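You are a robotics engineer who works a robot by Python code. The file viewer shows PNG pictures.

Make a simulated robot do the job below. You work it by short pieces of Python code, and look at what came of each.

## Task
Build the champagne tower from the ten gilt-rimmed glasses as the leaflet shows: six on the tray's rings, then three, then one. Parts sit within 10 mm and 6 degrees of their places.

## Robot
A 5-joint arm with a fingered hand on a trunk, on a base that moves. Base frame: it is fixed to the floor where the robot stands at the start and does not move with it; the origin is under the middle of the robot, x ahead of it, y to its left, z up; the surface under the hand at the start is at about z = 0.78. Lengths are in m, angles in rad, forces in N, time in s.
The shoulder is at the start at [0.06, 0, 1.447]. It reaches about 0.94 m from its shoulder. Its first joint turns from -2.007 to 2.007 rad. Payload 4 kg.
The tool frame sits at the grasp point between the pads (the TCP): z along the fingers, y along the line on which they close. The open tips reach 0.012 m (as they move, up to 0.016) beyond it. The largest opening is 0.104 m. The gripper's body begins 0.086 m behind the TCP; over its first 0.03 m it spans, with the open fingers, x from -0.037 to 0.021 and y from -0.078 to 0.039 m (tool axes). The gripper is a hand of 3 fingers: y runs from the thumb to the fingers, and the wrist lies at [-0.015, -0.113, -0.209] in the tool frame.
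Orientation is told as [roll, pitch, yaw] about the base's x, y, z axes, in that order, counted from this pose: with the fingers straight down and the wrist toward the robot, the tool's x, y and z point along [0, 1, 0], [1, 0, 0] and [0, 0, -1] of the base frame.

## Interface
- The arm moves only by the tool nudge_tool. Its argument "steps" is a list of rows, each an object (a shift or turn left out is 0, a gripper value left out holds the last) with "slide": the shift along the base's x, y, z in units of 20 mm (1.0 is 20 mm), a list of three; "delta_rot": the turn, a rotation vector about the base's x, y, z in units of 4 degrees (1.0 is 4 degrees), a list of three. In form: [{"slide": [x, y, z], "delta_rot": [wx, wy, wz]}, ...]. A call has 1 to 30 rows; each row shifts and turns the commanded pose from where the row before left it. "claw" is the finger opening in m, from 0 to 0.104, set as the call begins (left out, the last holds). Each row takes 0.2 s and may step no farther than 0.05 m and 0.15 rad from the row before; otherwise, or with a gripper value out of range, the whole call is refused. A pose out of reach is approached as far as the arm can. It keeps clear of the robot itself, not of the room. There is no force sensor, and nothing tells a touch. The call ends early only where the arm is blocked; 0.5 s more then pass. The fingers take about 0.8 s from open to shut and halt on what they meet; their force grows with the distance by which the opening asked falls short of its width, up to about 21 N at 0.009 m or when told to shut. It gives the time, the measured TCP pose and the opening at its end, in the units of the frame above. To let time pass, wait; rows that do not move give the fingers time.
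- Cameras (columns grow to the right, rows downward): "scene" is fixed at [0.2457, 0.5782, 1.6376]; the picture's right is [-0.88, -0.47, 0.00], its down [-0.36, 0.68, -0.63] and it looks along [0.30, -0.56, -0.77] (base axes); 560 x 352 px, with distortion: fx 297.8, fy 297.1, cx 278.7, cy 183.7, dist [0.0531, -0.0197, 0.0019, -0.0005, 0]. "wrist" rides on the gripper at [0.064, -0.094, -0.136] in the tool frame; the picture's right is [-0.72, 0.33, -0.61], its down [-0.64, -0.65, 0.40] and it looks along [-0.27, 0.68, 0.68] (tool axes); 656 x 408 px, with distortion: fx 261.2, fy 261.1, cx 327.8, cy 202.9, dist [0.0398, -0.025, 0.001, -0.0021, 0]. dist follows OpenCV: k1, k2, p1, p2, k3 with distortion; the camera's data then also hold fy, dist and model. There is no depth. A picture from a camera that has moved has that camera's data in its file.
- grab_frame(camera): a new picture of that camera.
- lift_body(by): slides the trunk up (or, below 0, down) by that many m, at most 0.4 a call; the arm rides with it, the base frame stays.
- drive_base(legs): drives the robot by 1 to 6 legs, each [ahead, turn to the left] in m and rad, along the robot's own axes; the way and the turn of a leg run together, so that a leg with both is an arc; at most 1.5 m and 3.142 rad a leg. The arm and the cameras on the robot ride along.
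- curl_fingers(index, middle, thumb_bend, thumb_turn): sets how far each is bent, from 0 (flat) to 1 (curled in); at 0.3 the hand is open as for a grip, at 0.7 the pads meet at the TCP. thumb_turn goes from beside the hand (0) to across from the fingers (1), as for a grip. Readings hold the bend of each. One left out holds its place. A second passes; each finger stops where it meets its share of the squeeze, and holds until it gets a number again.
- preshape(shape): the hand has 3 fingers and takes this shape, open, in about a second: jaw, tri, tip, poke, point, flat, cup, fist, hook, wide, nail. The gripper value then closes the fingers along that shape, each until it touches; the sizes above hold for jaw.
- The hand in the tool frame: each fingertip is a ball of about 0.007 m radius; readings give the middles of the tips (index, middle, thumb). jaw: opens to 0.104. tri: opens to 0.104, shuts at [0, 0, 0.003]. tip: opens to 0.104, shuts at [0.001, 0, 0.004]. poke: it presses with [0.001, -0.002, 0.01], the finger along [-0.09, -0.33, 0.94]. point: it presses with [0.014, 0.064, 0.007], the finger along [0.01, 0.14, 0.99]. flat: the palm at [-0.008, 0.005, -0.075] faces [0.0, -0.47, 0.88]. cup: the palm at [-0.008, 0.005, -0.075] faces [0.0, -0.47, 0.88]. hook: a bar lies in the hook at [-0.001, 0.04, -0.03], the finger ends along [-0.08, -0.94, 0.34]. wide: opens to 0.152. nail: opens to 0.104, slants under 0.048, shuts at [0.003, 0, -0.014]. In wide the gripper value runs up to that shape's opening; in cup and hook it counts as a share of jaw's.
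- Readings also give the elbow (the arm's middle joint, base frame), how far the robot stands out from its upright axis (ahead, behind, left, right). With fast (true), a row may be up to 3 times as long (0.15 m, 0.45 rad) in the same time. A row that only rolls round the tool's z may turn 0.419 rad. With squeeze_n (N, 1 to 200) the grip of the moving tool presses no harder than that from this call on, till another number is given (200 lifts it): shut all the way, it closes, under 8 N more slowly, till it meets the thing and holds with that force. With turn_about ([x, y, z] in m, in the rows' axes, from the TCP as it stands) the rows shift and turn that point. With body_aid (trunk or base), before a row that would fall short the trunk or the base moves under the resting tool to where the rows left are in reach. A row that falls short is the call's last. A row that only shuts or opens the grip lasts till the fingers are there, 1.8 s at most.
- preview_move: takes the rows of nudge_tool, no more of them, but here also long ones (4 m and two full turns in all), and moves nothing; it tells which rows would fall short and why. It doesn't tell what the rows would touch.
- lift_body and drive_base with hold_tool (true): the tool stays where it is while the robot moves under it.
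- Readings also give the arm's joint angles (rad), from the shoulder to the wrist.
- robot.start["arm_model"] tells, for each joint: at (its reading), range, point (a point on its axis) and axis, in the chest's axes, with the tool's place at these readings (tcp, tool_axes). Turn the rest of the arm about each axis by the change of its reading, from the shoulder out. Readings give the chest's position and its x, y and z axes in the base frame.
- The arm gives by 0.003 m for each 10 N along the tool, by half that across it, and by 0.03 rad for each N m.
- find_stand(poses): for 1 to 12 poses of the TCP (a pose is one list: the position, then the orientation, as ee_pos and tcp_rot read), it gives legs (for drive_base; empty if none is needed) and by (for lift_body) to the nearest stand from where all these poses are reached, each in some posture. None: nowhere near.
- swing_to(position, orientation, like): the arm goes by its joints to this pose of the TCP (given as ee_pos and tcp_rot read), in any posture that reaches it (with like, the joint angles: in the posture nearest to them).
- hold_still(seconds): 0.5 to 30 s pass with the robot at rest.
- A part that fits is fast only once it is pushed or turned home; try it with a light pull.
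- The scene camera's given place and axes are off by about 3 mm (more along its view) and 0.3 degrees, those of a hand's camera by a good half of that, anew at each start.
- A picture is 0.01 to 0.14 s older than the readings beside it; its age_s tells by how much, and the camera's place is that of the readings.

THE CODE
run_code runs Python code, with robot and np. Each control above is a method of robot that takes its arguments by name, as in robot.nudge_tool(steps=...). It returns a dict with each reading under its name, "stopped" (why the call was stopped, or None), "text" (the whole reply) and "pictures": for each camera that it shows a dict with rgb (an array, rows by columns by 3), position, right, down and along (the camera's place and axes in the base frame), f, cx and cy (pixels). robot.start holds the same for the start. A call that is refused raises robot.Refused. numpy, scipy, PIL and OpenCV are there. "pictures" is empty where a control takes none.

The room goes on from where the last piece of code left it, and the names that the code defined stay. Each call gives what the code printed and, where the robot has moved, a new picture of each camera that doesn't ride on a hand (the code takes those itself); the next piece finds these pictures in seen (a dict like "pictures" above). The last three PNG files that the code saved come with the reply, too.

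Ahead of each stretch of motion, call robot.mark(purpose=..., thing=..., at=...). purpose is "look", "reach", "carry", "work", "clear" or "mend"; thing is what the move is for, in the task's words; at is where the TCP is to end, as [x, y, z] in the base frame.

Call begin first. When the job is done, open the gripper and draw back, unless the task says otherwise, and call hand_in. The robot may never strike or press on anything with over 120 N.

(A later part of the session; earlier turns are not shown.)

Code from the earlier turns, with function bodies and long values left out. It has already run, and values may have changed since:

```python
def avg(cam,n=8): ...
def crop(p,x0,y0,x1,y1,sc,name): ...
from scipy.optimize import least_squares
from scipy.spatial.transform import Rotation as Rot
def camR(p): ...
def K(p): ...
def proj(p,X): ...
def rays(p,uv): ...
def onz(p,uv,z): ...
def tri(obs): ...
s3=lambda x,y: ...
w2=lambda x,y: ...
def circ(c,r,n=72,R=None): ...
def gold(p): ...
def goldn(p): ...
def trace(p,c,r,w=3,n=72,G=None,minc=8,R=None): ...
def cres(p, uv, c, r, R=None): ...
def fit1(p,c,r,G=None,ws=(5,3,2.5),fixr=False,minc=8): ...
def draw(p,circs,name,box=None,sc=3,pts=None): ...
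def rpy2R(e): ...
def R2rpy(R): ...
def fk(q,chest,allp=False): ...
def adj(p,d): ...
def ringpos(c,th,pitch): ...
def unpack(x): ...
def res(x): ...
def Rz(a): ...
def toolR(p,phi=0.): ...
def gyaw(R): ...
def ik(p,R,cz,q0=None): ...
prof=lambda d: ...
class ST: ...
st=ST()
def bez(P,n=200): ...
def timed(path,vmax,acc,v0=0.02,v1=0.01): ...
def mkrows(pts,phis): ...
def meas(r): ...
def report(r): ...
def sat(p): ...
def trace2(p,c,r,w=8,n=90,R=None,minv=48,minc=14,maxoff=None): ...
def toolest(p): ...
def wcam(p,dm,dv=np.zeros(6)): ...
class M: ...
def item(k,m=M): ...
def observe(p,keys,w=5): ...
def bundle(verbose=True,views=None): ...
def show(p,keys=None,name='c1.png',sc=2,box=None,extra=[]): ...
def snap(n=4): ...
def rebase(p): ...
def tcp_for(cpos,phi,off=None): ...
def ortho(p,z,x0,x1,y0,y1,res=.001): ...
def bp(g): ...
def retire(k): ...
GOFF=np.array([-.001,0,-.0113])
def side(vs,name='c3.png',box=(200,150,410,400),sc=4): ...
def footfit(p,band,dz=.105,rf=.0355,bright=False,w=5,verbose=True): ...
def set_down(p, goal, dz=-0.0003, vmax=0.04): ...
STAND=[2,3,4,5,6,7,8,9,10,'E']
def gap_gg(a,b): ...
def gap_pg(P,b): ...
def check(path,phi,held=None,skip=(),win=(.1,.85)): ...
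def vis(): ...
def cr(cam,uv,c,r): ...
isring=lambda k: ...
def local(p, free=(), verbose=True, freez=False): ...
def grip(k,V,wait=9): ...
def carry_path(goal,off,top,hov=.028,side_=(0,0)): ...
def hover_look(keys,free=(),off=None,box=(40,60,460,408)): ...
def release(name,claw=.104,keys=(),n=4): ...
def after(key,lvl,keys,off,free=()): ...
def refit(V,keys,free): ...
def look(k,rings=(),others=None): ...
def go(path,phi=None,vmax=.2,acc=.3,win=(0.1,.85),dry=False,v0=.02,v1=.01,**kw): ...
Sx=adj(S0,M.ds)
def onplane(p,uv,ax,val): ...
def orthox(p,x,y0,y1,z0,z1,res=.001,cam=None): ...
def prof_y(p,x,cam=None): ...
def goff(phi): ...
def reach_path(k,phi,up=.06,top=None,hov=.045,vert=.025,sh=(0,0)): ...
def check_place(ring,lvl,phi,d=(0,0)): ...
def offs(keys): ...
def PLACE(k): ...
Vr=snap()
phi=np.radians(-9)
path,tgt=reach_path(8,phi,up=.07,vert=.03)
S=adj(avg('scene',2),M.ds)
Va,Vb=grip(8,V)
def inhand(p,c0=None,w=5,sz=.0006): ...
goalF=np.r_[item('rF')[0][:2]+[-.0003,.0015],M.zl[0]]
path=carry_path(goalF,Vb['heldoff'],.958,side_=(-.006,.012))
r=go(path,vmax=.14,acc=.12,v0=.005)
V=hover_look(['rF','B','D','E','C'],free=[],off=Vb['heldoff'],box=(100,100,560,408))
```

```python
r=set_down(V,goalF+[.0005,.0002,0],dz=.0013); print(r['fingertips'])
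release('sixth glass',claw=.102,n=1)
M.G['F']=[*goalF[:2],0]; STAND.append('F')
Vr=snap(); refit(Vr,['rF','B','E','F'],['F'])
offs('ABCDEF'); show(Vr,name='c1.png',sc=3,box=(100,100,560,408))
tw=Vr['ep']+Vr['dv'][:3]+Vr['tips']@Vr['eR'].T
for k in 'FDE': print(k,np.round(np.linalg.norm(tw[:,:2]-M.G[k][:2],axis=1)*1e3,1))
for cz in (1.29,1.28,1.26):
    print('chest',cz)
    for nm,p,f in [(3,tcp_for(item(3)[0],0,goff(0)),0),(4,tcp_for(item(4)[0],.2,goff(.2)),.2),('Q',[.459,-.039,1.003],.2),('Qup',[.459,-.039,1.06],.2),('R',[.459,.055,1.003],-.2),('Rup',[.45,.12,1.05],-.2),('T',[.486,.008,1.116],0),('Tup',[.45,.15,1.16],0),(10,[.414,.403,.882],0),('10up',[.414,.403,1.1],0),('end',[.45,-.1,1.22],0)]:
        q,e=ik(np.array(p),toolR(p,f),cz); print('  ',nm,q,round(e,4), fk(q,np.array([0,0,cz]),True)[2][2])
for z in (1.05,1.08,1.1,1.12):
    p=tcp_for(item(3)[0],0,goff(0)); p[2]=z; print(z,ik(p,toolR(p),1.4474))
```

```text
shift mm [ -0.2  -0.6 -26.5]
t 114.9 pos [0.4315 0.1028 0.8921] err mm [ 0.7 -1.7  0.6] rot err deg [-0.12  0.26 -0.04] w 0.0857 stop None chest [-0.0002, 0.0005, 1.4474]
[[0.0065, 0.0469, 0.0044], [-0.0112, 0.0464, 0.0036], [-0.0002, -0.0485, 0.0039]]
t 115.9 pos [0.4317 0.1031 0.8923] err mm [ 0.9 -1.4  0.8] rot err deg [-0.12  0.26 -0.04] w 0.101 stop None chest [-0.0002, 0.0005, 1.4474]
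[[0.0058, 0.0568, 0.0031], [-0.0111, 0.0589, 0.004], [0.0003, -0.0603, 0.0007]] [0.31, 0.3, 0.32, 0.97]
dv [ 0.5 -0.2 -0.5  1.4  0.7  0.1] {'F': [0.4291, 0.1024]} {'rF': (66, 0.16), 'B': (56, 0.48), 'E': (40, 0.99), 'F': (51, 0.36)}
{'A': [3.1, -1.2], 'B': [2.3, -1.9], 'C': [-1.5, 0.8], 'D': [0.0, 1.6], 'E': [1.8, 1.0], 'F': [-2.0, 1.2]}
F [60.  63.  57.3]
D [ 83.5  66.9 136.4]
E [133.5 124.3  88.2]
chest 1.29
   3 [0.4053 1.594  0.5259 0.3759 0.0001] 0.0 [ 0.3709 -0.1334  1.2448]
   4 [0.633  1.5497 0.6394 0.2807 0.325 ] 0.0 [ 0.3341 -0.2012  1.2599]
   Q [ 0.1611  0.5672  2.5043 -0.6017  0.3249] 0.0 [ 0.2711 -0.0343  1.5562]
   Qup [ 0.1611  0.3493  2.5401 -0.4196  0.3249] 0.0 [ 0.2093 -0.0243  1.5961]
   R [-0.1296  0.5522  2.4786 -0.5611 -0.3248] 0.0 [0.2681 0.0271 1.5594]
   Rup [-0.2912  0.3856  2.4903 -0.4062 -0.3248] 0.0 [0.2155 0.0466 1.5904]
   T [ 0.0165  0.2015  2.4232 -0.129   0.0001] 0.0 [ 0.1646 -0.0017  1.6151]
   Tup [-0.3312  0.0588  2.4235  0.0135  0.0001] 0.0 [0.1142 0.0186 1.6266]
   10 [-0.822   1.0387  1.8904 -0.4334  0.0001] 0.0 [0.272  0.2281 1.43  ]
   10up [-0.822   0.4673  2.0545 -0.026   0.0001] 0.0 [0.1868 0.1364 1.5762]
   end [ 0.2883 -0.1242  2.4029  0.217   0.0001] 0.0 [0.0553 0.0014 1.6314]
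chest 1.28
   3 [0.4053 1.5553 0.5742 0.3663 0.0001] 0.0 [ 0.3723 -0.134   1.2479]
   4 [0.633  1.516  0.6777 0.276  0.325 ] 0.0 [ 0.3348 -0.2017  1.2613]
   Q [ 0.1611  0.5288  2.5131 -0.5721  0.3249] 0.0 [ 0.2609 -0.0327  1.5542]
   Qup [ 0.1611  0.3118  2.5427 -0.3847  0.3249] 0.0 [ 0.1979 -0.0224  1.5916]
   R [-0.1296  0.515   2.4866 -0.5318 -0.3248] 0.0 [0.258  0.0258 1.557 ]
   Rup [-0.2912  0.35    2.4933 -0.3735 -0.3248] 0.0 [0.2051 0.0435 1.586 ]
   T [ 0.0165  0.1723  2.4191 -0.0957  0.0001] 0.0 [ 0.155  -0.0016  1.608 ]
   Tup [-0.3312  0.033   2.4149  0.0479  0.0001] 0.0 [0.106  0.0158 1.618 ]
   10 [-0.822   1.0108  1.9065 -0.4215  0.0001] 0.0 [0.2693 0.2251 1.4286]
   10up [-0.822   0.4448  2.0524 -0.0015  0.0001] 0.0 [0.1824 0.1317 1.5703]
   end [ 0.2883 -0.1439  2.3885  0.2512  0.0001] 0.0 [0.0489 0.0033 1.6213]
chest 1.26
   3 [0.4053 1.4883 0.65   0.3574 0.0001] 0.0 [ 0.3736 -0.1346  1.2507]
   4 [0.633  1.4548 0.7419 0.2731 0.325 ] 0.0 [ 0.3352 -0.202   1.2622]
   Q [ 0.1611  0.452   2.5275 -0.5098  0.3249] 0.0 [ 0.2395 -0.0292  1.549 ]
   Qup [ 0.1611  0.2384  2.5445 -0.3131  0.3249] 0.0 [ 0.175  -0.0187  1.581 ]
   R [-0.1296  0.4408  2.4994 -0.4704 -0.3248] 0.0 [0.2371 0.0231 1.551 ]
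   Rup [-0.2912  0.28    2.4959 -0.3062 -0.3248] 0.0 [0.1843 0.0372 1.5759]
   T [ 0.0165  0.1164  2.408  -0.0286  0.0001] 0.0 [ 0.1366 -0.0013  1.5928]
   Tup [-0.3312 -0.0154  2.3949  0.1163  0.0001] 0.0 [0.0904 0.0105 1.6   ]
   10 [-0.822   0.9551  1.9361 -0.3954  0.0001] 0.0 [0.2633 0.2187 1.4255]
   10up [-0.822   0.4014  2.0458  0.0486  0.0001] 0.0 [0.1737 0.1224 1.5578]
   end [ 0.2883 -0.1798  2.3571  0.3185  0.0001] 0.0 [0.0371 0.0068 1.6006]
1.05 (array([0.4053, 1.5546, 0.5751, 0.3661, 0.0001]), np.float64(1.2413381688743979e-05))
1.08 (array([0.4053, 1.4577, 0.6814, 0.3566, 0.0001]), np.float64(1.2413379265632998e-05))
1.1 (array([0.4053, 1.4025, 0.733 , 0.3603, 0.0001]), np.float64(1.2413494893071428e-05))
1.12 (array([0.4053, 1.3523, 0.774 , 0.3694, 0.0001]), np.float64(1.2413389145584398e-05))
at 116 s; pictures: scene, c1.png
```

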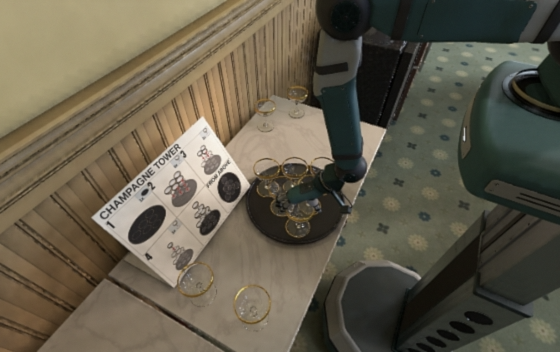

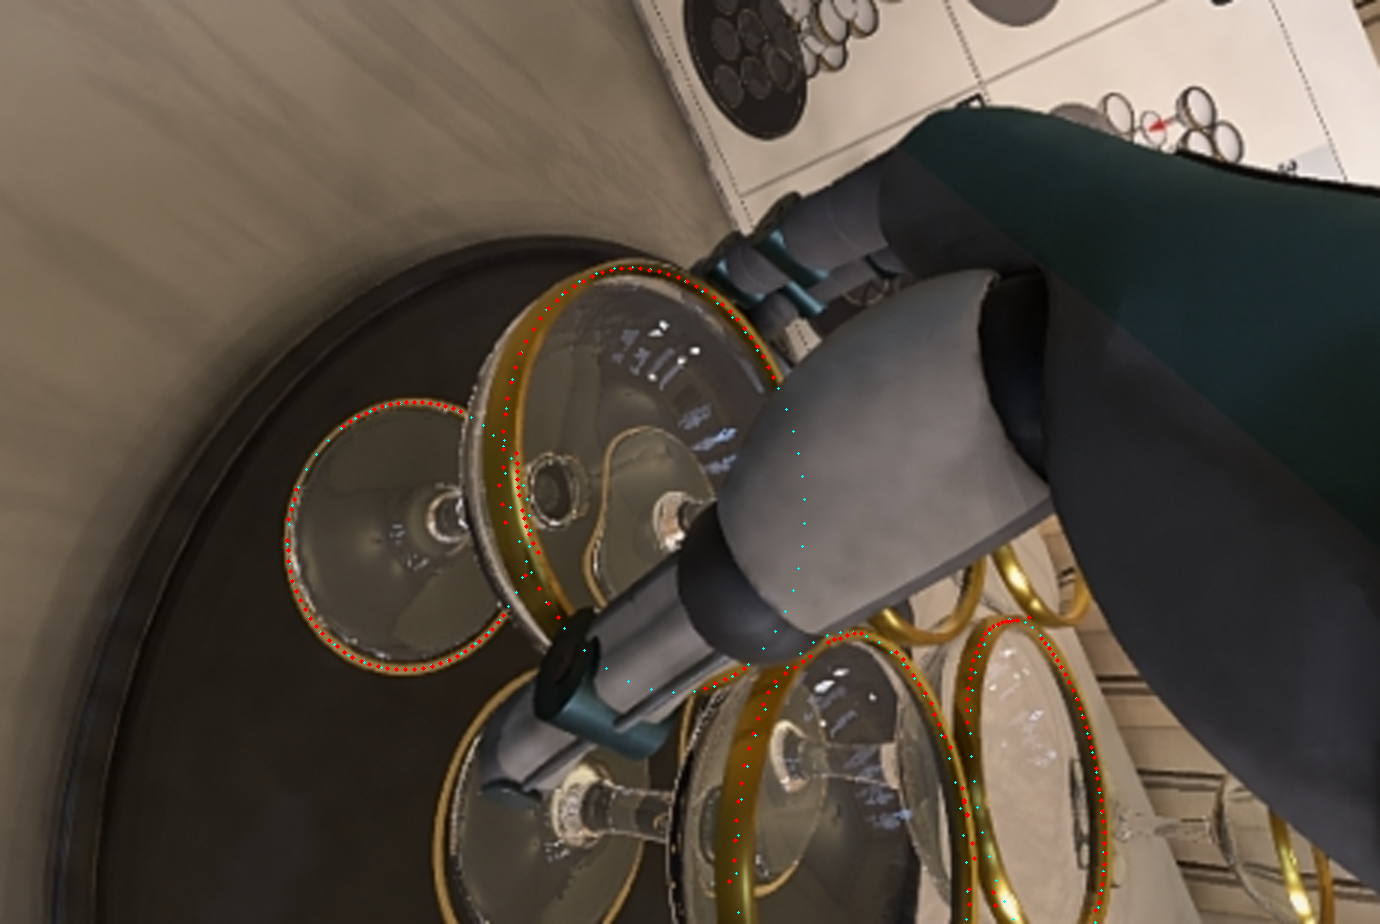

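```python
print('chest front',onplane(Sx,[s3(1378,450),s3(1400,560)],1,0.),onplane(Sx,[s3(1378,450),s3(1400,560)],1,0.1))
rebase(Vr)
tgt=tcp_for(item(3)[0],0,goff(0)); DZ=.162
h=tgt+[-.022,.009,.05+DZ]; a=st.p; a1=a+[0,0,.03]
path=np.r_[bez([a,a1],12)[:-1],bez([a1,a1+[0,0,.08],a1+[.04,-.05,.15],h+[-.1,.1,.01],h])]
check(path,0.,win=(.2,.9)); go(path,0.,win=(.2,.9),dry=True)
robot.mark(purpose='reach',thing='seventh glass',at=tgt.tolist())
r=go(path,0.,win=(.15,.9),vmax=.22,acc=.2,v0=.012)
r=robot.lift_body(by=-DZ); st.p=st.p-[0,0,DZ]; report(r); print(r['text'])
V=look(3)
S=adj(avg('scene',2),M.ds); draw(S,[item(k) for k in STAND],'c2.png',(220,110,360,250),8)
```

```text
chest front [[0.1267 0.     1.1912]
 [0.0717 0.     1.1002]] [[0.1476 0.1    1.2685]
 [0.1021 0.1    1.1933]]
gaps mm {('hand', 'E'): (34.7, 0.01), ('hand', 'D'): (14.8, 0.01), ('hand', 'F'): (3.3, 0.0)}
18 every row is in reach
fingertips at the last pose, as now bent (base frame): [[0.809, -0.299, 1.092], [0.804, -0.315, 1.091], [0.7, -0.259, 1.094]]
t 120.2 pos [ 0.7532 -0.2821  1.0942] err mm [-1.9  0.3 -0.2] rot err deg [ 0.04  0.23 -0.  ] w 0.1031 stop None chest [-0.0004, 0.0003, 1.4474]
t 122.8 pos [ 0.7541 -0.2816  0.9331] err mm [-1.   0.8  0.7] rot err deg [-0.01  0.13 -0.  ] w 0.1031 stop None chest [-0.0001, 0.0008, 1.2863]
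time_s: 122.8
ee_pos: [0.7541, -0.2816, 0.9331]
tcp_rot: [-0.001, 0.002, -0.406]
gripper_width: 0.1031
shape: jaw
bend: [0.31, 0.3, 0.3, 0.97]
fingertips: [[0.0058, 0.0568, 0.0031], [-0.0111, 0.0589, 0.004], [-0.0004, -0.0587, 0.0023]]
joint angles: [0.407, 1.309, 0.0, 0.946, 0.0, 0.246, 0.0]
elbow: [0.3669, -0.1314, 1.3377]
trunk travel left (down, up): [-0.798, 0.192]
robot x, y, heading: [-0.0036, -0.0018, -0.002]
stands out: [0.823, 0.286, 0.326, 0.33]
chest position: [-0.0001, 0.0008, 1.2863]
chest axes: [[1.0, 0.0, 0.0001], [0.0, 1.0, 0.0], [-0.0001, 0.0, 1.0]]
dv [ 1.   0.3  0.1  0.5 -0.7  0.6] {3: [0.7759, -0.292]} {3: (71, 0.15), 4: (67, 0.31)}
glass 3 [ 0.7759 -0.292   0.8922] in tool mm [-1.1 24.1 40.9]
scene std 0.39954765286796534
at 123 s; pictures: scene, c1.png, c2.png
```

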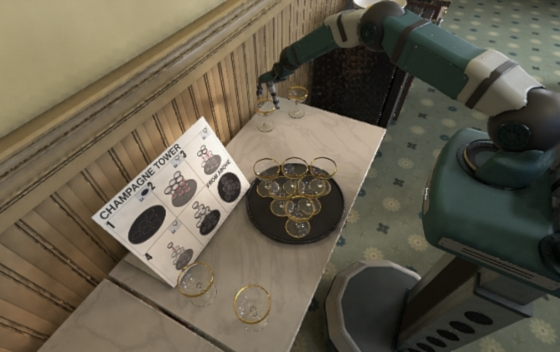

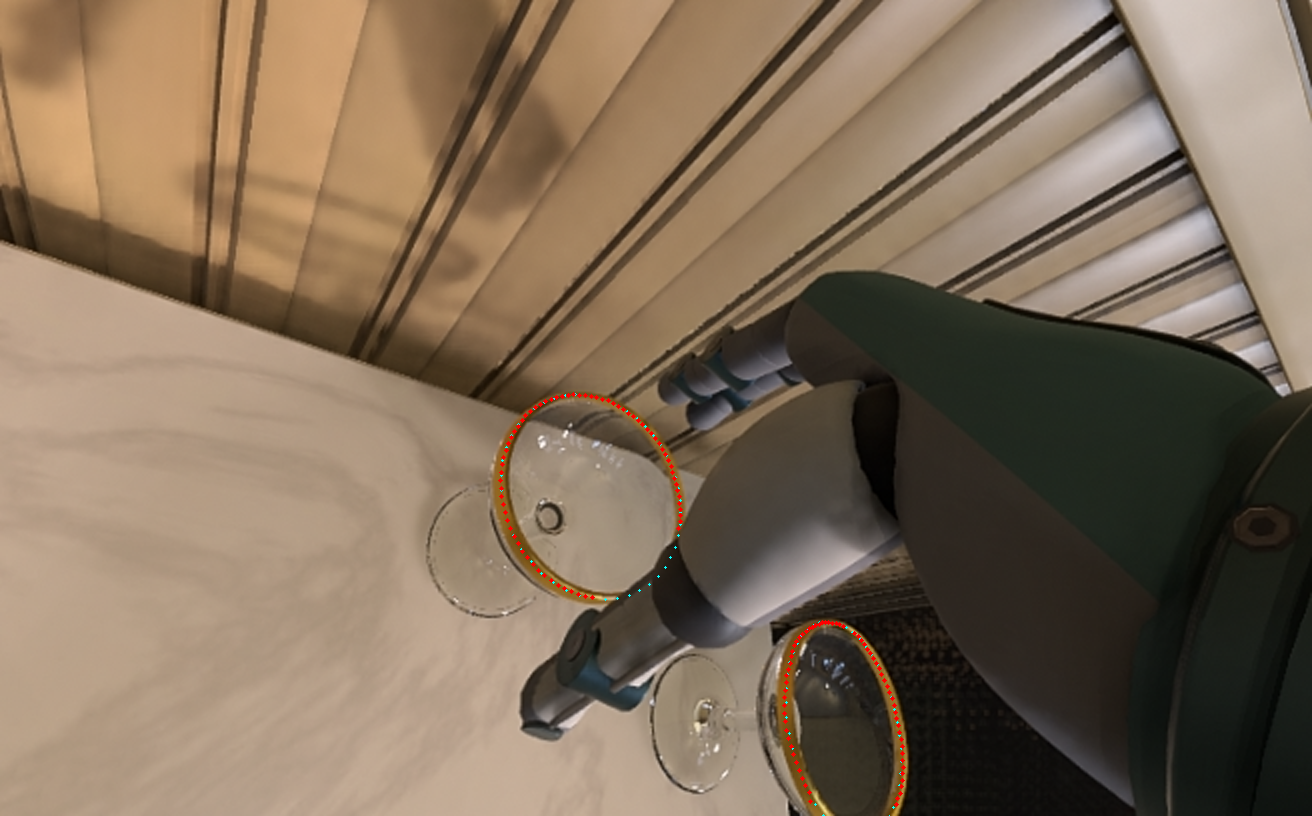

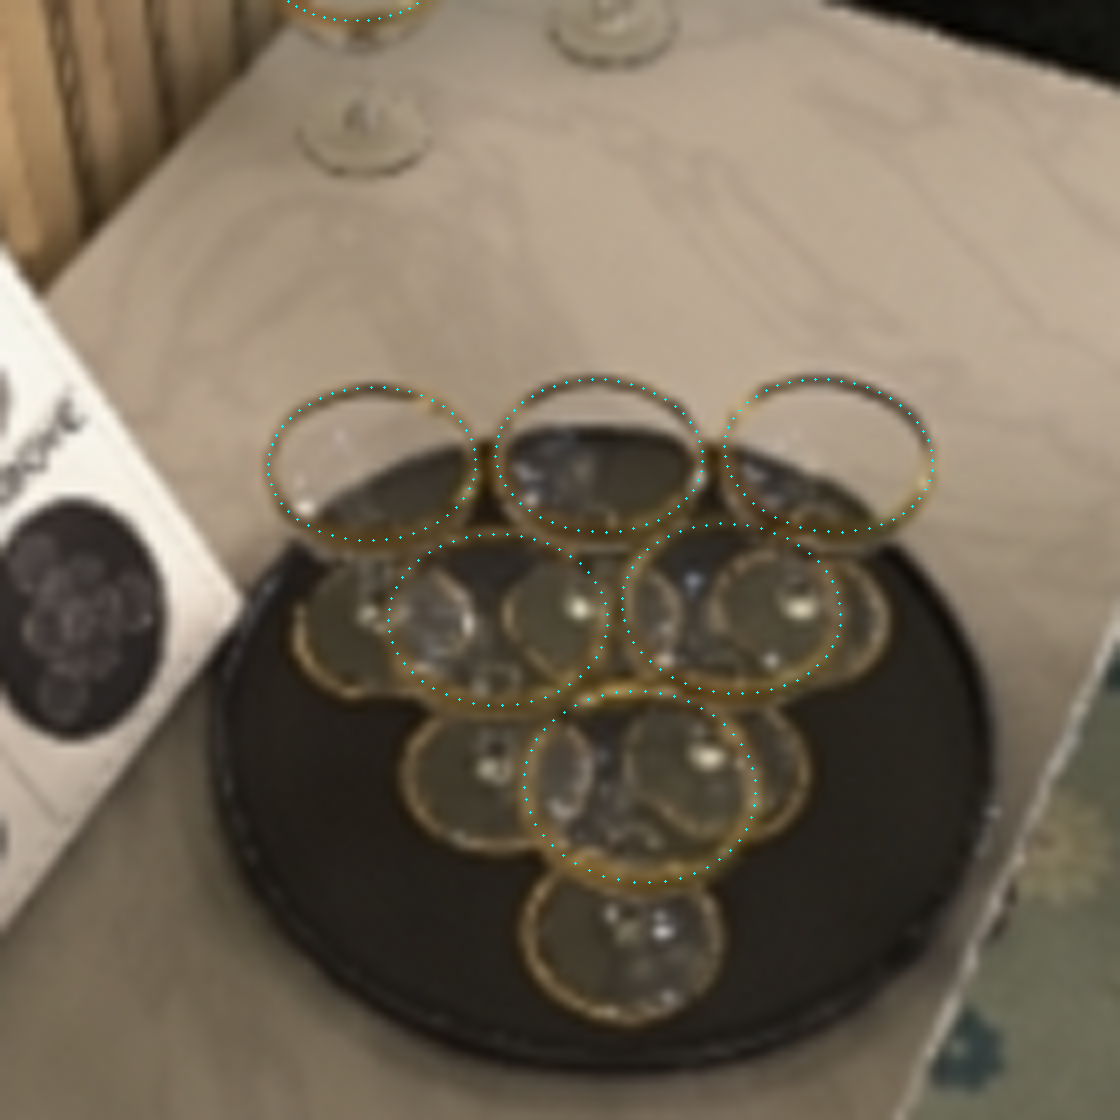

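```python
def grip(k,V,wait=9):
    rebase(V); tgt=tcp_for(item(k)[0],st.phi,goff(st.phi)); z=st.p[2]
    path=bez([st.p,[*tgt[:2],z-.008],[*tgt[:2],z-.012],[*tgt[:2],z-.025],tgt]); check(path,st.phi)
    go(path,vmax=.08,acc=.17)
    Va=snap(); Va['dv']=V['dv']*.5; inhand(Va,goff(st.phi)); footfit(Va,Va['held'])
    r=robot.nudge_tool(steps=[{}]*wait,claw=0,squeeze_n=14); report(r); print(r['fingertips'],r['bend'])
    Vb=snap(); Vb['ep'],Vb['eR'],Vb['dv']=Va['ep'],Va['eR'],Va['dv']; inhand(Vb,Va['heldoff'],sz=.001); footfit(Vb,Vb['held'])
    side([Va,Vb],box=(170,150,410,400),sc=3.5)
    STAND.remove(k); return Va,Vb
Va,Vb=grip(3,V)
```

```text
gaps mm {('hand', 3): (4.7, 1.0)}
t 124.4 pos [ 0.7773 -0.2933  0.882 ] err mm [-0.4 -1.8 -0.4] rot err deg [ 0.04  0.23 -0.04] w 0.1031 stop None chest [0.0001, 0.0007, 1.2863]
band world [ 0.7764 -0.2931  0.8921] tool mm [ -1.   -0.5 -10. ] n 49 med 0.15
foot [ 0.7757 -0.2924  0.7871] foot-band mm [-0.6  0.7] n 48 med 0.1
t 127.0 pos [ 0.7775 -0.293   0.8817] err mm [-0.2 -1.5 -0.7] rot err deg [-0.01  0.13 -0.04] w 0.0829 stop None chest [0.0, 0.0008, 1.2863]
[[0.0057, 0.0469, 0.0038], [-0.0112, 0.0462, 0.0036], [0.0, -0.0482, 0.0038]] [0.39, 0.4, 0.37, 0.99]
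band world [ 0.7764 -0.2933  0.8928] tool mm [ -1.2  -0.4 -10.7] n 49 med 0.13
foot [ 0.7755 -0.2925  0.7878] foot-band mm [-0.9  0.8] n 46 med 0.11
at 127 s; pictures: scene, c3.png
```

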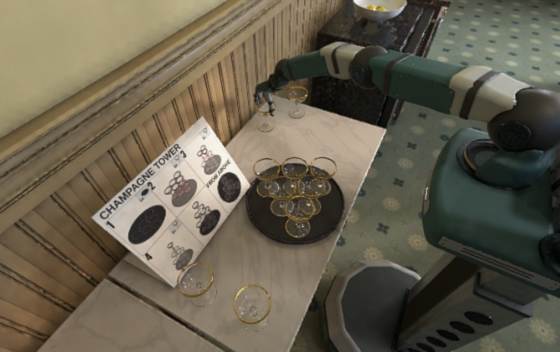

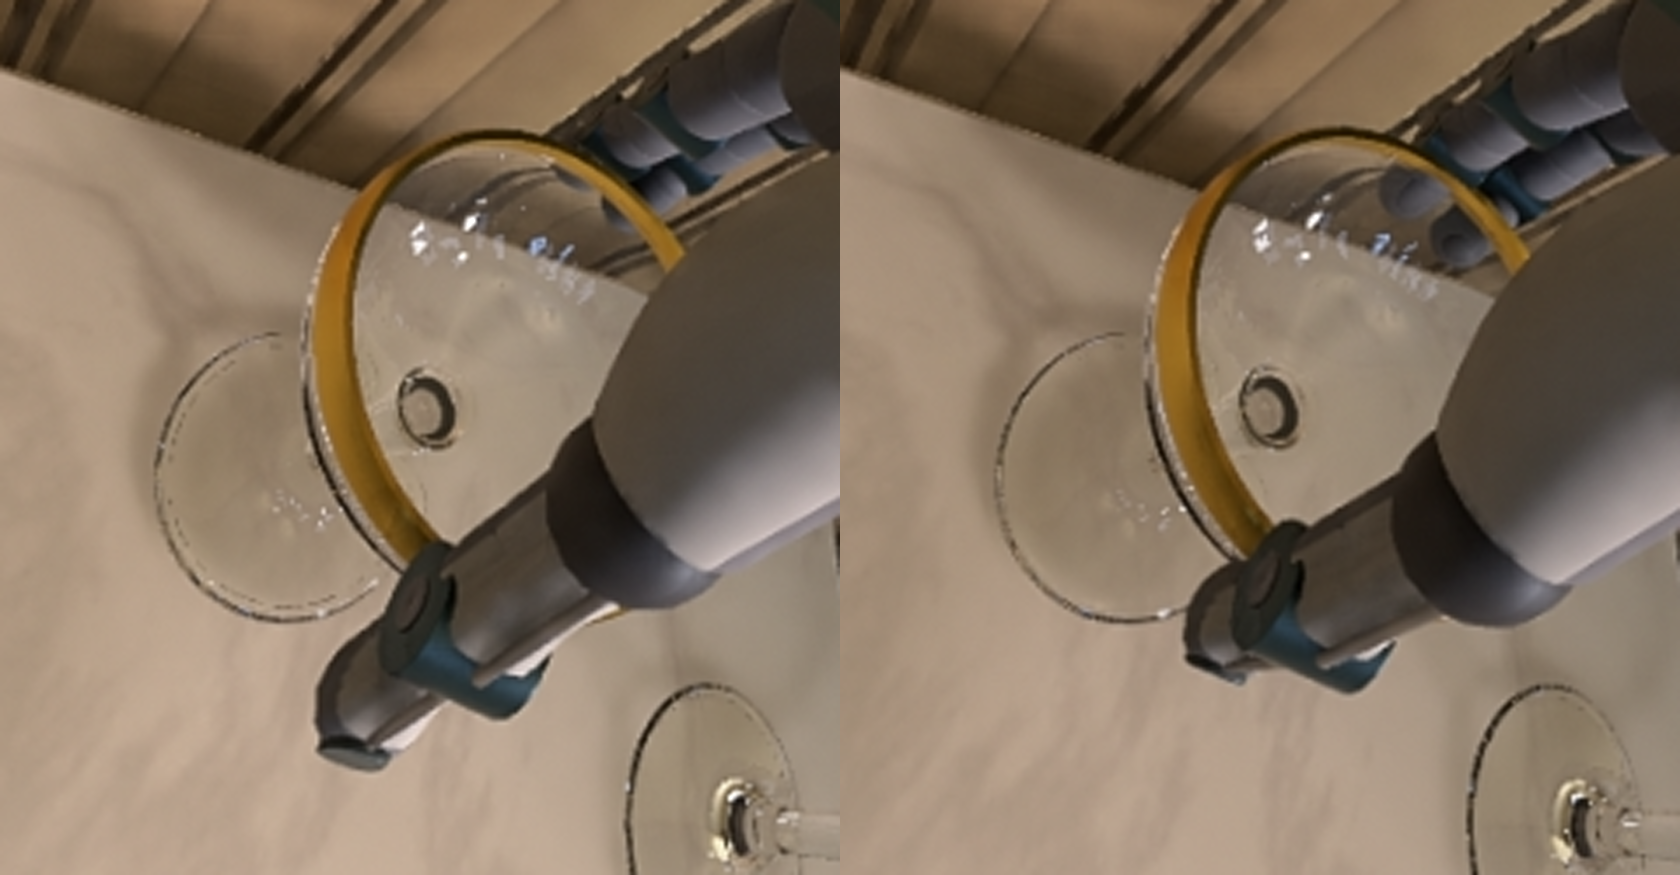

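```python
M.zl[1]=M.zl[0]+.1133; M.zl[2]=M.zl[1]+.1133
def carry_path2(goal,off,hov=.02,over=.05,lead=.3):
    h=tcp_for(goal,st.phi,off)+[0,0,hov]; a=st.p; a1=a+[0,0,.012]; top=h[2]+over
    return np.r_[bez([a,a1],10)[:-1],bez([a1,[*a[:2],a1[2]+.6*(top-a1[2])],[*(a[:2]+lead*(h-a)[:2]),top+.01],[*h[:2],top],[*h[:2],h[2]+over*.5],h])]
rebase(Va)
goalP=np.r_[PLACE('P')[:2]+[.0012,0],M.zl[1]]; print(goalP)
path=carry_path2(goalP,Vb['heldoff']); check(path,st.phi,held=Vb['heldoff']); go(path,vmax=.15,acc=.12,v0=.005,dry=True)
robot.mark(purpose='carry',thing='seventh glass to the second tier',at=tcp_for(goalP,st.phi,Vb['heldoff']).tolist())
r=go(path,vmax=.15,acc=.12,v0=.005); print(r['fingertips'])
V=hover_look(['A','B','D','E','F'],free=[],off=Vb['heldoff'],box=(0,100,460,408))
print(V['held']-goalP)
```

```text
[0.5414 0.0085 1.0143]
gaps mm {('glass', 'A'): (20.5, 1.0), ('glass', 'B'): (20.5, 1.0), ('glass', 'D'): (20.5, 1.0), ('glass', 'E'): (35.4, 1.0)}
22 every row is in reach
fingertips at the last pose, as now bent (base frame): [[0.589, 0.015, 1.019], [0.588, -0.002, 1.019], [0.494, 0.011, 1.019]]
t 131.9 pos [0.5422 0.0098 1.0224] err mm [ 0.4  0.1 -1.2] rot err deg [ 0.23  0.11 -0.16] w 0.0829 stop None chest [0.0001, 0.0009, 1.2863]
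[[0.0057, 0.0469, 0.0038], [-0.0112, 0.0462, 0.0036], [-0.001, -0.0485, 0.0027]]
dv [ 0.4 -0.3  0.4  0.1 -0.3 -0.2] {} {'A': (25, 0.27), 'B': (50, 0.31), 'D': (77, 0.43), 'E': (35, 0.39), 'F': (30, 1.38)}
band world [0.541  0.0083 1.0341] tool mm [ -1.5  -0.6 -10.9] n 48 med 0.29
foot [0.5406 0.0072 0.9291] foot-band mm [-0.5 -1.1] n 33 med 0.24
[-0.0003 -0.0002  0.0198]
at 132 s; pictures: scene, c1.png
```

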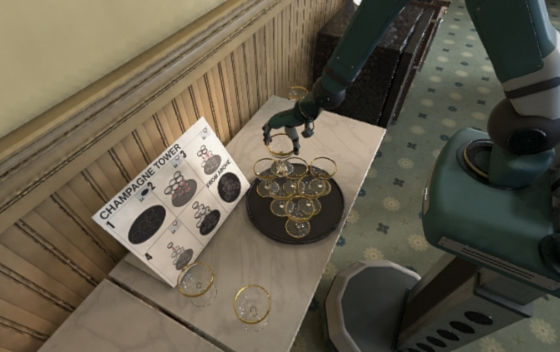

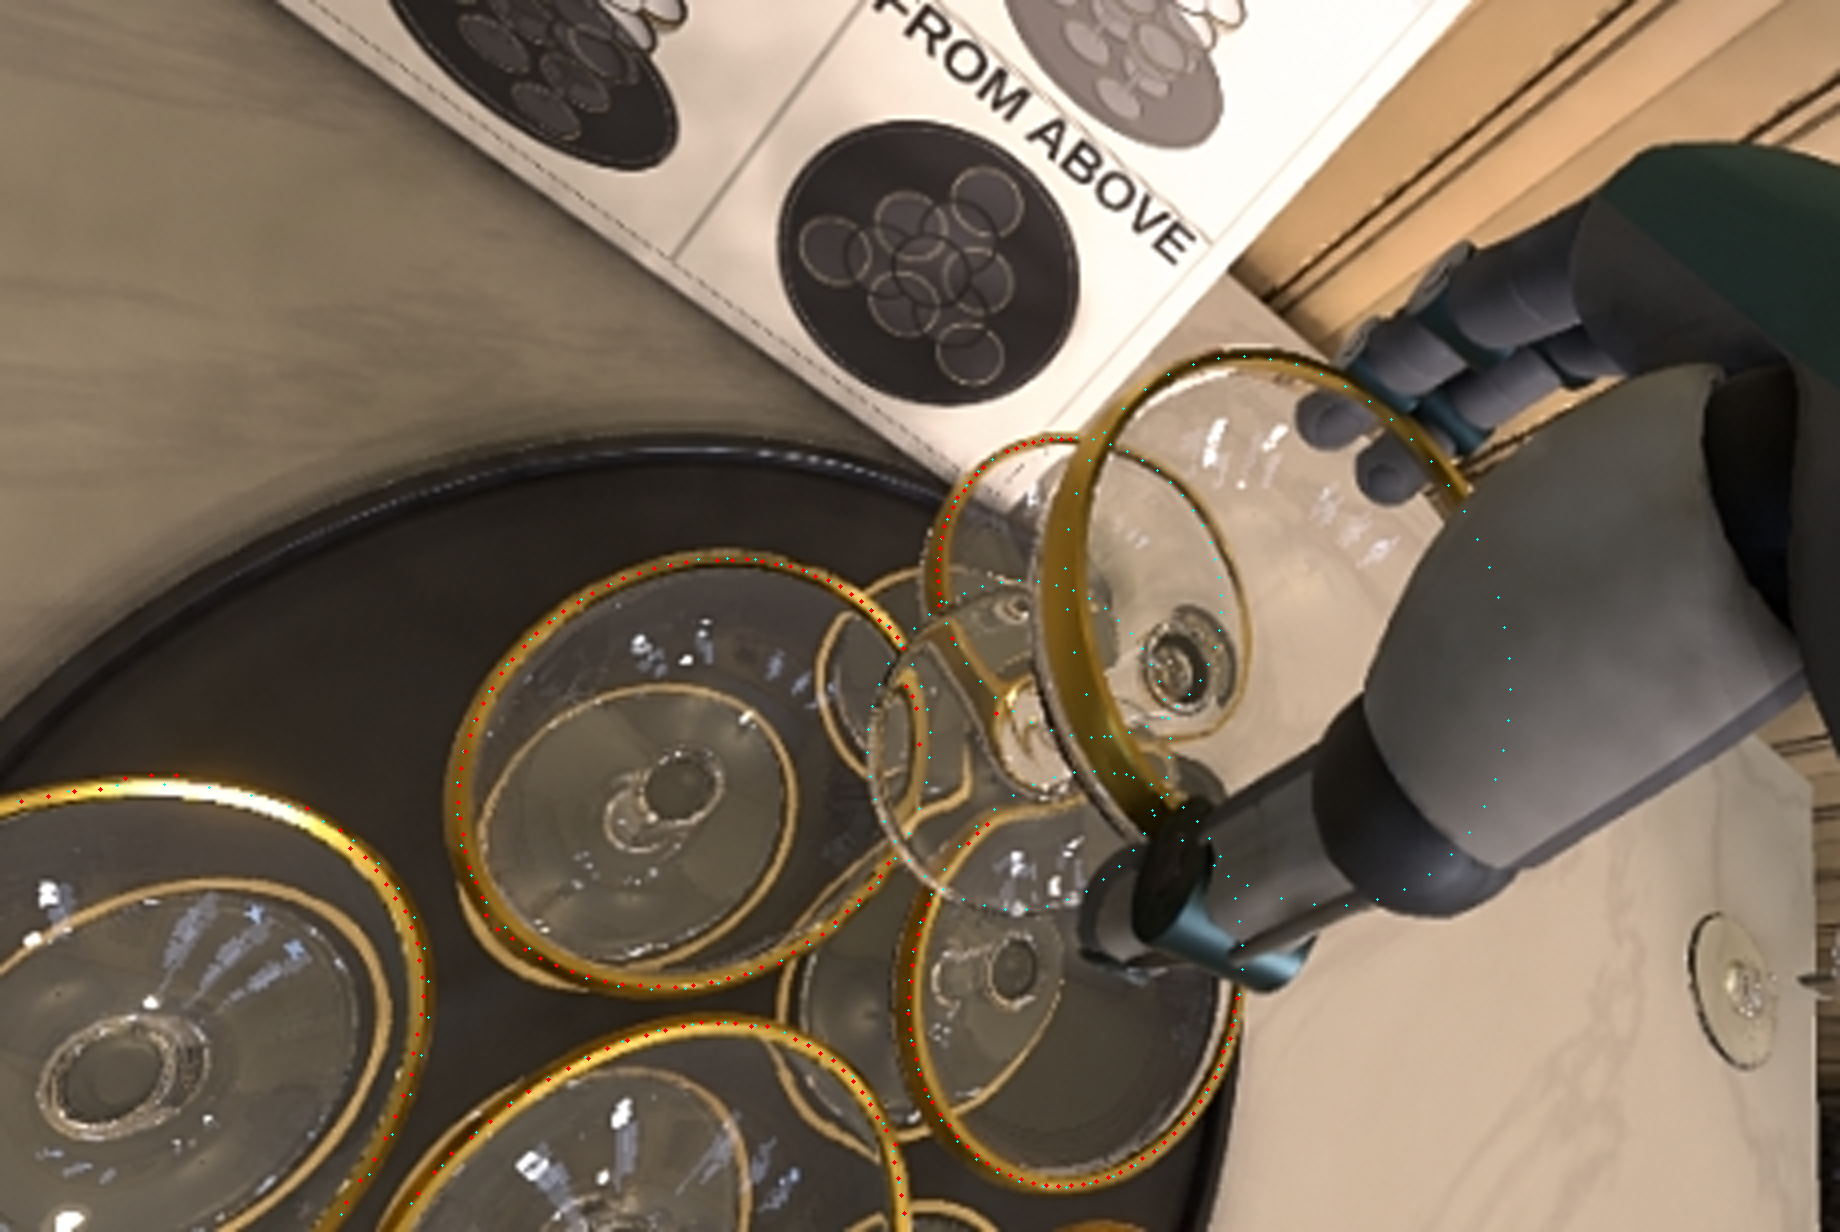

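```python
r=set_down(V,goalP+[0,.0008,0],dz=.001,vmax=.025); print(r['fingertips'])
Vp=snap(); refit(Vp,['A','B','D','E','F'],[]); inhand(Vp,V['heldoff']); footfit(Vp,Vp['held'])
side([V,Vp],box=(170,150,410,408),sc=3.5)
```

```text
shift mm [  0.3   1.  -18.8]
t 133.1 pos [0.5423 0.0104 1.0029] err mm [ 0.3 -0.4 -1.5] rot err deg [-0.06  0.23  0.05] w 0.0829 stop None chest [0.0002, 0.0009, 1.2863]
[[0.0057, 0.0469, 0.0038], [-0.011, 0.0452, 0.0038], [0.0003, -0.0486, 0.004]]
dv [ 0.  -0.2  0.6 -0.3  0.   0.2] {} {'A': (22, 0.25), 'B': (43, 0.3), 'D': (75, 0.3), 'E': (34, 0.41)}
band world [0.5415 0.0104 1.0154] tool mm [ -1.   -0.9 -11.1] n 48 med 0.26
foot [0.5411 0.0097 0.9104] foot-band mm [-0.3 -0.7] n 35 med 0.24
at 133 s; pictures: scene, c3.png
```

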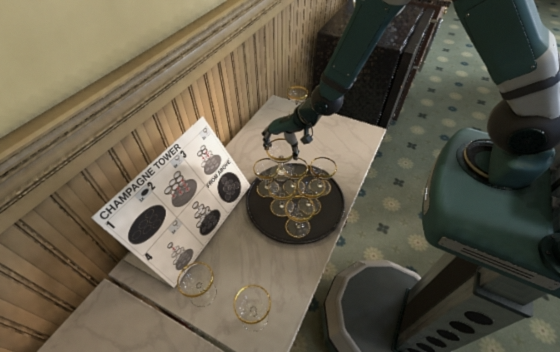

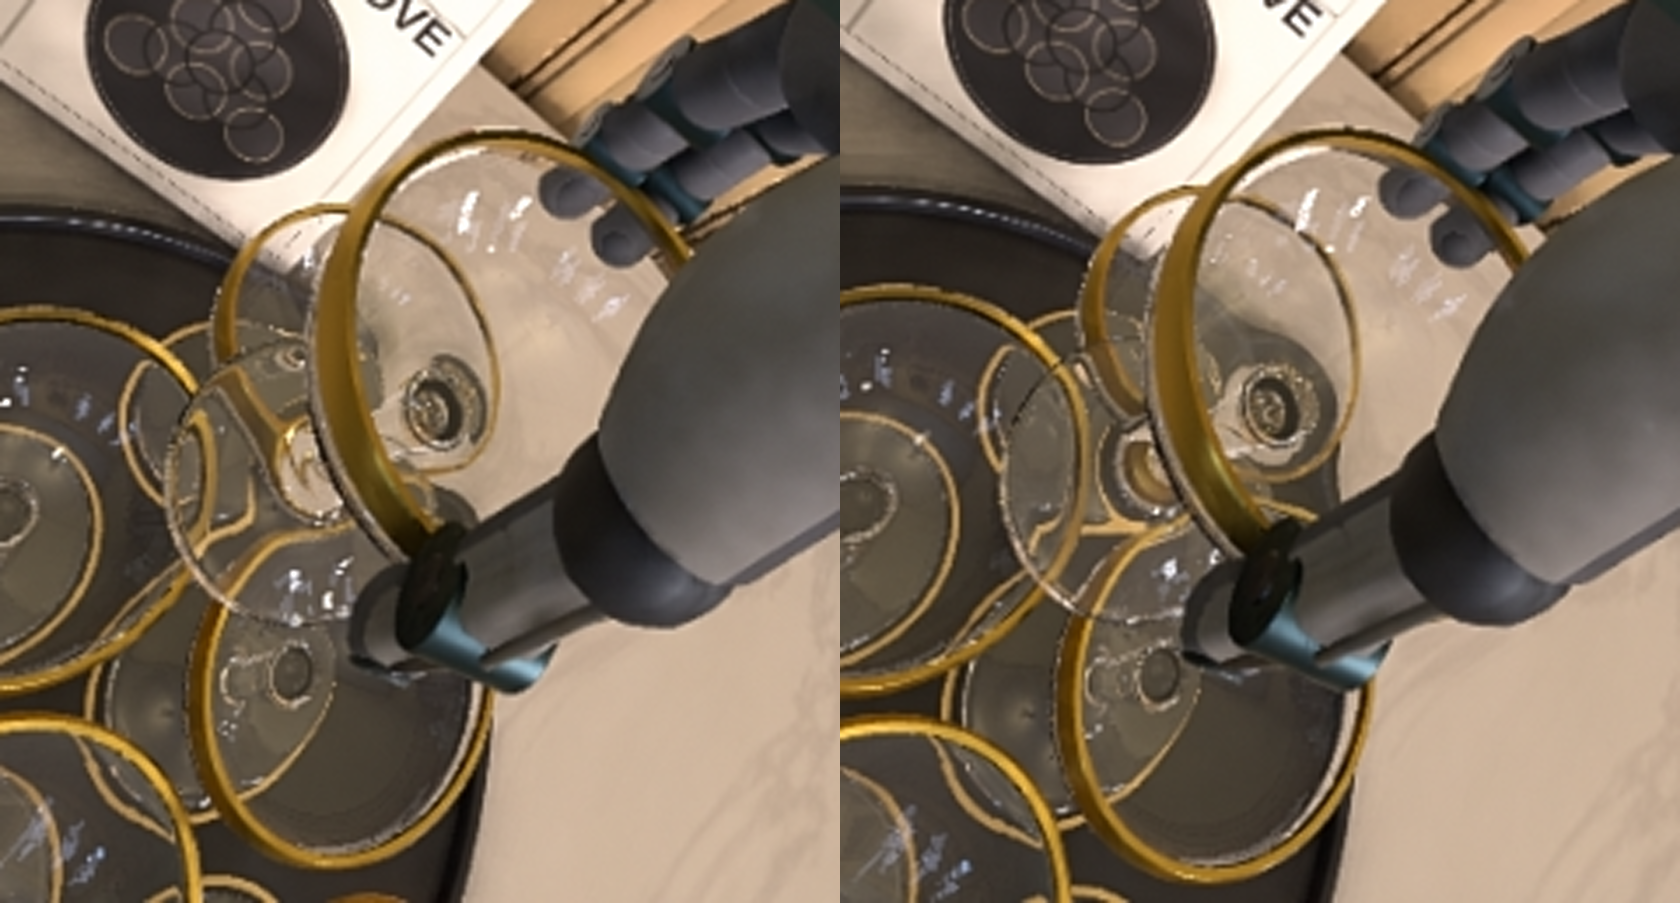

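```python
release('seventh glass',claw=.102,n=1)
M.G['P']=[*Vp['held'][:2],1]; STAND.append('P')
Vr=snap(); Vr['ep'],Vr['eR'],Vr['dv']=Vp['ep'],Vp['eR'],Vp['dv'].copy(); inhand(Vr,Vp['heldoff'],sz=.002); footfit(Vr,Vr['held'])
refit(Vr,['A','B','D','E','P'],['P']); offs('ABCDEFP')
tw=Vr['ep']+Vr['dv'][:3]+Vr['tips']@Vr['eR'].T
print(np.round(np.linalg.norm(tw[:,:2]-M.G['P'][:2],axis=1)*1e3,1))
side([Vp,Vr],box=(170,150,410,408),sc=3.5)
check_place(PLACE('Q'),1,np.radians(11)); check_place(PLACE('R'),1,np.radians(-13))
```

```text
t 134.5 pos [0.5432 0.0113 1.0038] err mm [ 1.2  0.5 -0.6] rot err deg [-0.06  0.17  0.05] w 0.098 stop None chest [0.0001, 0.0009, 1.2863]
[[0.0059, 0.0567, 0.0029], [-0.0108, 0.0583, 0.004], [-0.0002, -0.0596, 0.0019]] [0.31, 0.31, 0.33, 0.97]
band world [0.5409 0.009  1.0137] tool mm [-2.3 -1.4 -9.3] n 47 med 0.11
foot [0.5406 0.0099 0.9087] foot-band mm [-0.2  0.9] n 34 med 0.37
dv [ 0.7 -0.8  0.4 -0.4 -0.4  0.1] {'P': [0.5409, 0.0085]} {'A': (28, 0.18), 'B': (40, 0.18), 'D': (78, 0.36), 'E': (33, 0.41), 'P': (46, 0.12)}
{'A': [3.1, -1.2], 'B': [2.3, -1.9], 'C': [-1.5, 0.8], 'D': [0.0, 1.6], 'E': [1.8, 1.0], 'F': [-2.0, 1.2], 'P': [0.7, -0.0]}
[59.3 60.9 57.6]
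grip axis -23.2 gaps mm {('glass', 'E'): (0.5, 1.0), ('glass', 'B'): (0.5, 1.0), ('glass', 'D'): (30.2, 0.99), ('glass', 'C'): (0.5, 1.0), ('hand', 'P'): (15.7, 0.78), ('glass', 'P'): (5.1, 0.99)}
grip axis 24.4 gaps mm {('glass', 'E'): (0.5, 1.0), ('glass', 'B'): (31.6, 0.99), ('glass', 'D'): (0.5, 1.0), ('glass', 'F'): (0.5, 1.0), ('hand', 'P'): (12.9, 0.77), ('glass', 'P'): (5.1, 0.99)}
at 135 s; pictures: scene, c3.png
```

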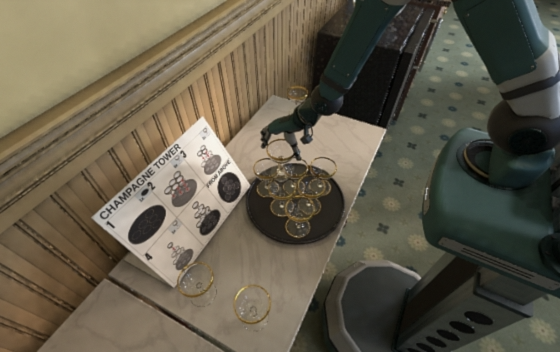

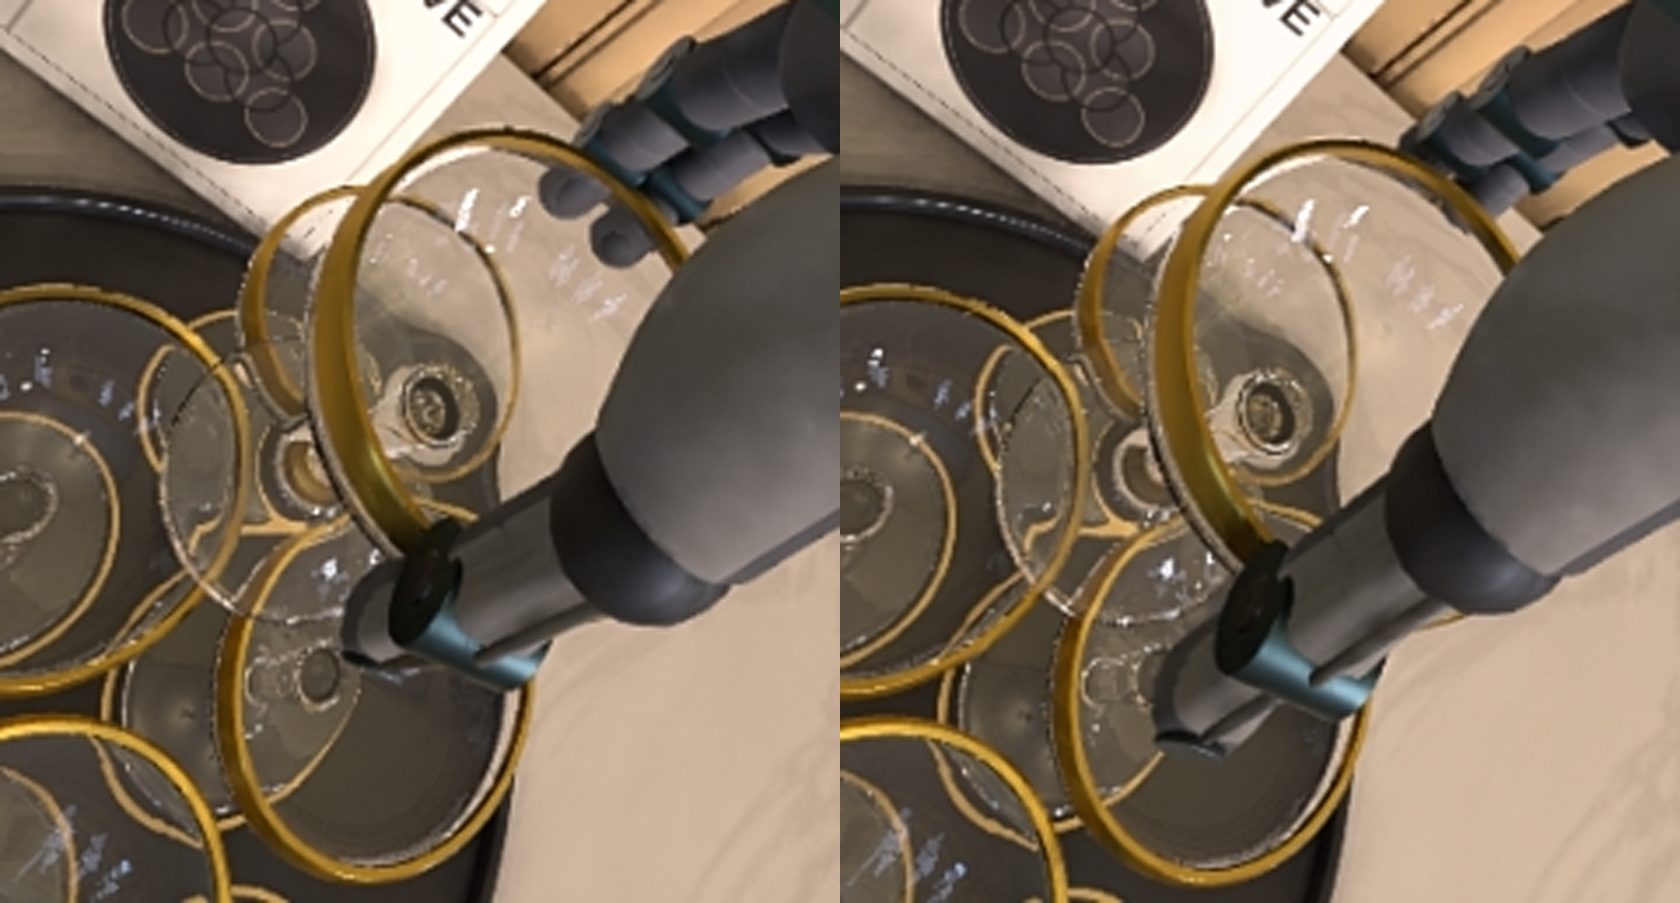

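```python
M.zl[1]=1.014; M.zl[2]=1.127
def reach_down(k,phi,hov=.045,vert=.03,up=.06):
    tgt=tcp_for(item(k)[0],phi,goff(phi)); h=tgt+[0,0,hov]; a=st.p; a1=a+[0,0,vert]; top=a[2]+up
    return np.r_[bez([a,a1],12)[:-1],bez([a1,[*a[:2],top],[*(a[:2]+.25*(h-a)[:2]),top+.01],[*h[:2],top-.03],[*h[:2],h[2]+.04],h])],tgt
rebase(Vr)
phi=np.radians(10)
path,tgt=reach_down(4,phi); check(path,phi,win=(.2,.9)); go(path,phi,win=(.2,.9),dry=True)
robot.mark(purpose='reach',thing='eighth glass',at=tgt.tolist())
r=go(path,phi,win=(.2,.9),vmax=.21,acc=.18,v0=.01); print(r['fingertips'])
V=look(4)
S=adj(avg('scene',2),M.ds); draw(S,[item(k) for k in STAND],'c2.png',(220,110,360,250),8)
```

```text
gaps mm {('hand', 'P'): (4.2, 0.0), ('hand', 4): (24.3, 1.0)}
17 every row is in reach
fingertips at the last pose, as now bent (base frame): [[0.741, -0.477, 0.926], [0.729, -0.488, 0.922], [0.661, -0.393, 0.926]]
t 138.8 pos [ 0.6986 -0.4394  0.9271] err mm [-1.1 -1.6 -0.5] rot err deg [0.1  0.05 0.12] w 0.098 stop None chest [0.0001, 0.0007, 1.2863]
[[0.0059, 0.0567, 0.0029], [-0.0108, 0.0583, 0.004], [0.0001, -0.0584, 0.0013]]
dv [ 0.  0. -0. -0.  0. -0.] {4: [0.6966, -0.4396]} {4: (56, 0.12)}
glass 4 [ 0.6966 -0.4396  0.8922] in tool mm [-8.4  0.1 34.7]
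scene std 0.400778713474026
at 139 s; pictures: scene, c1.png, c2.png
```

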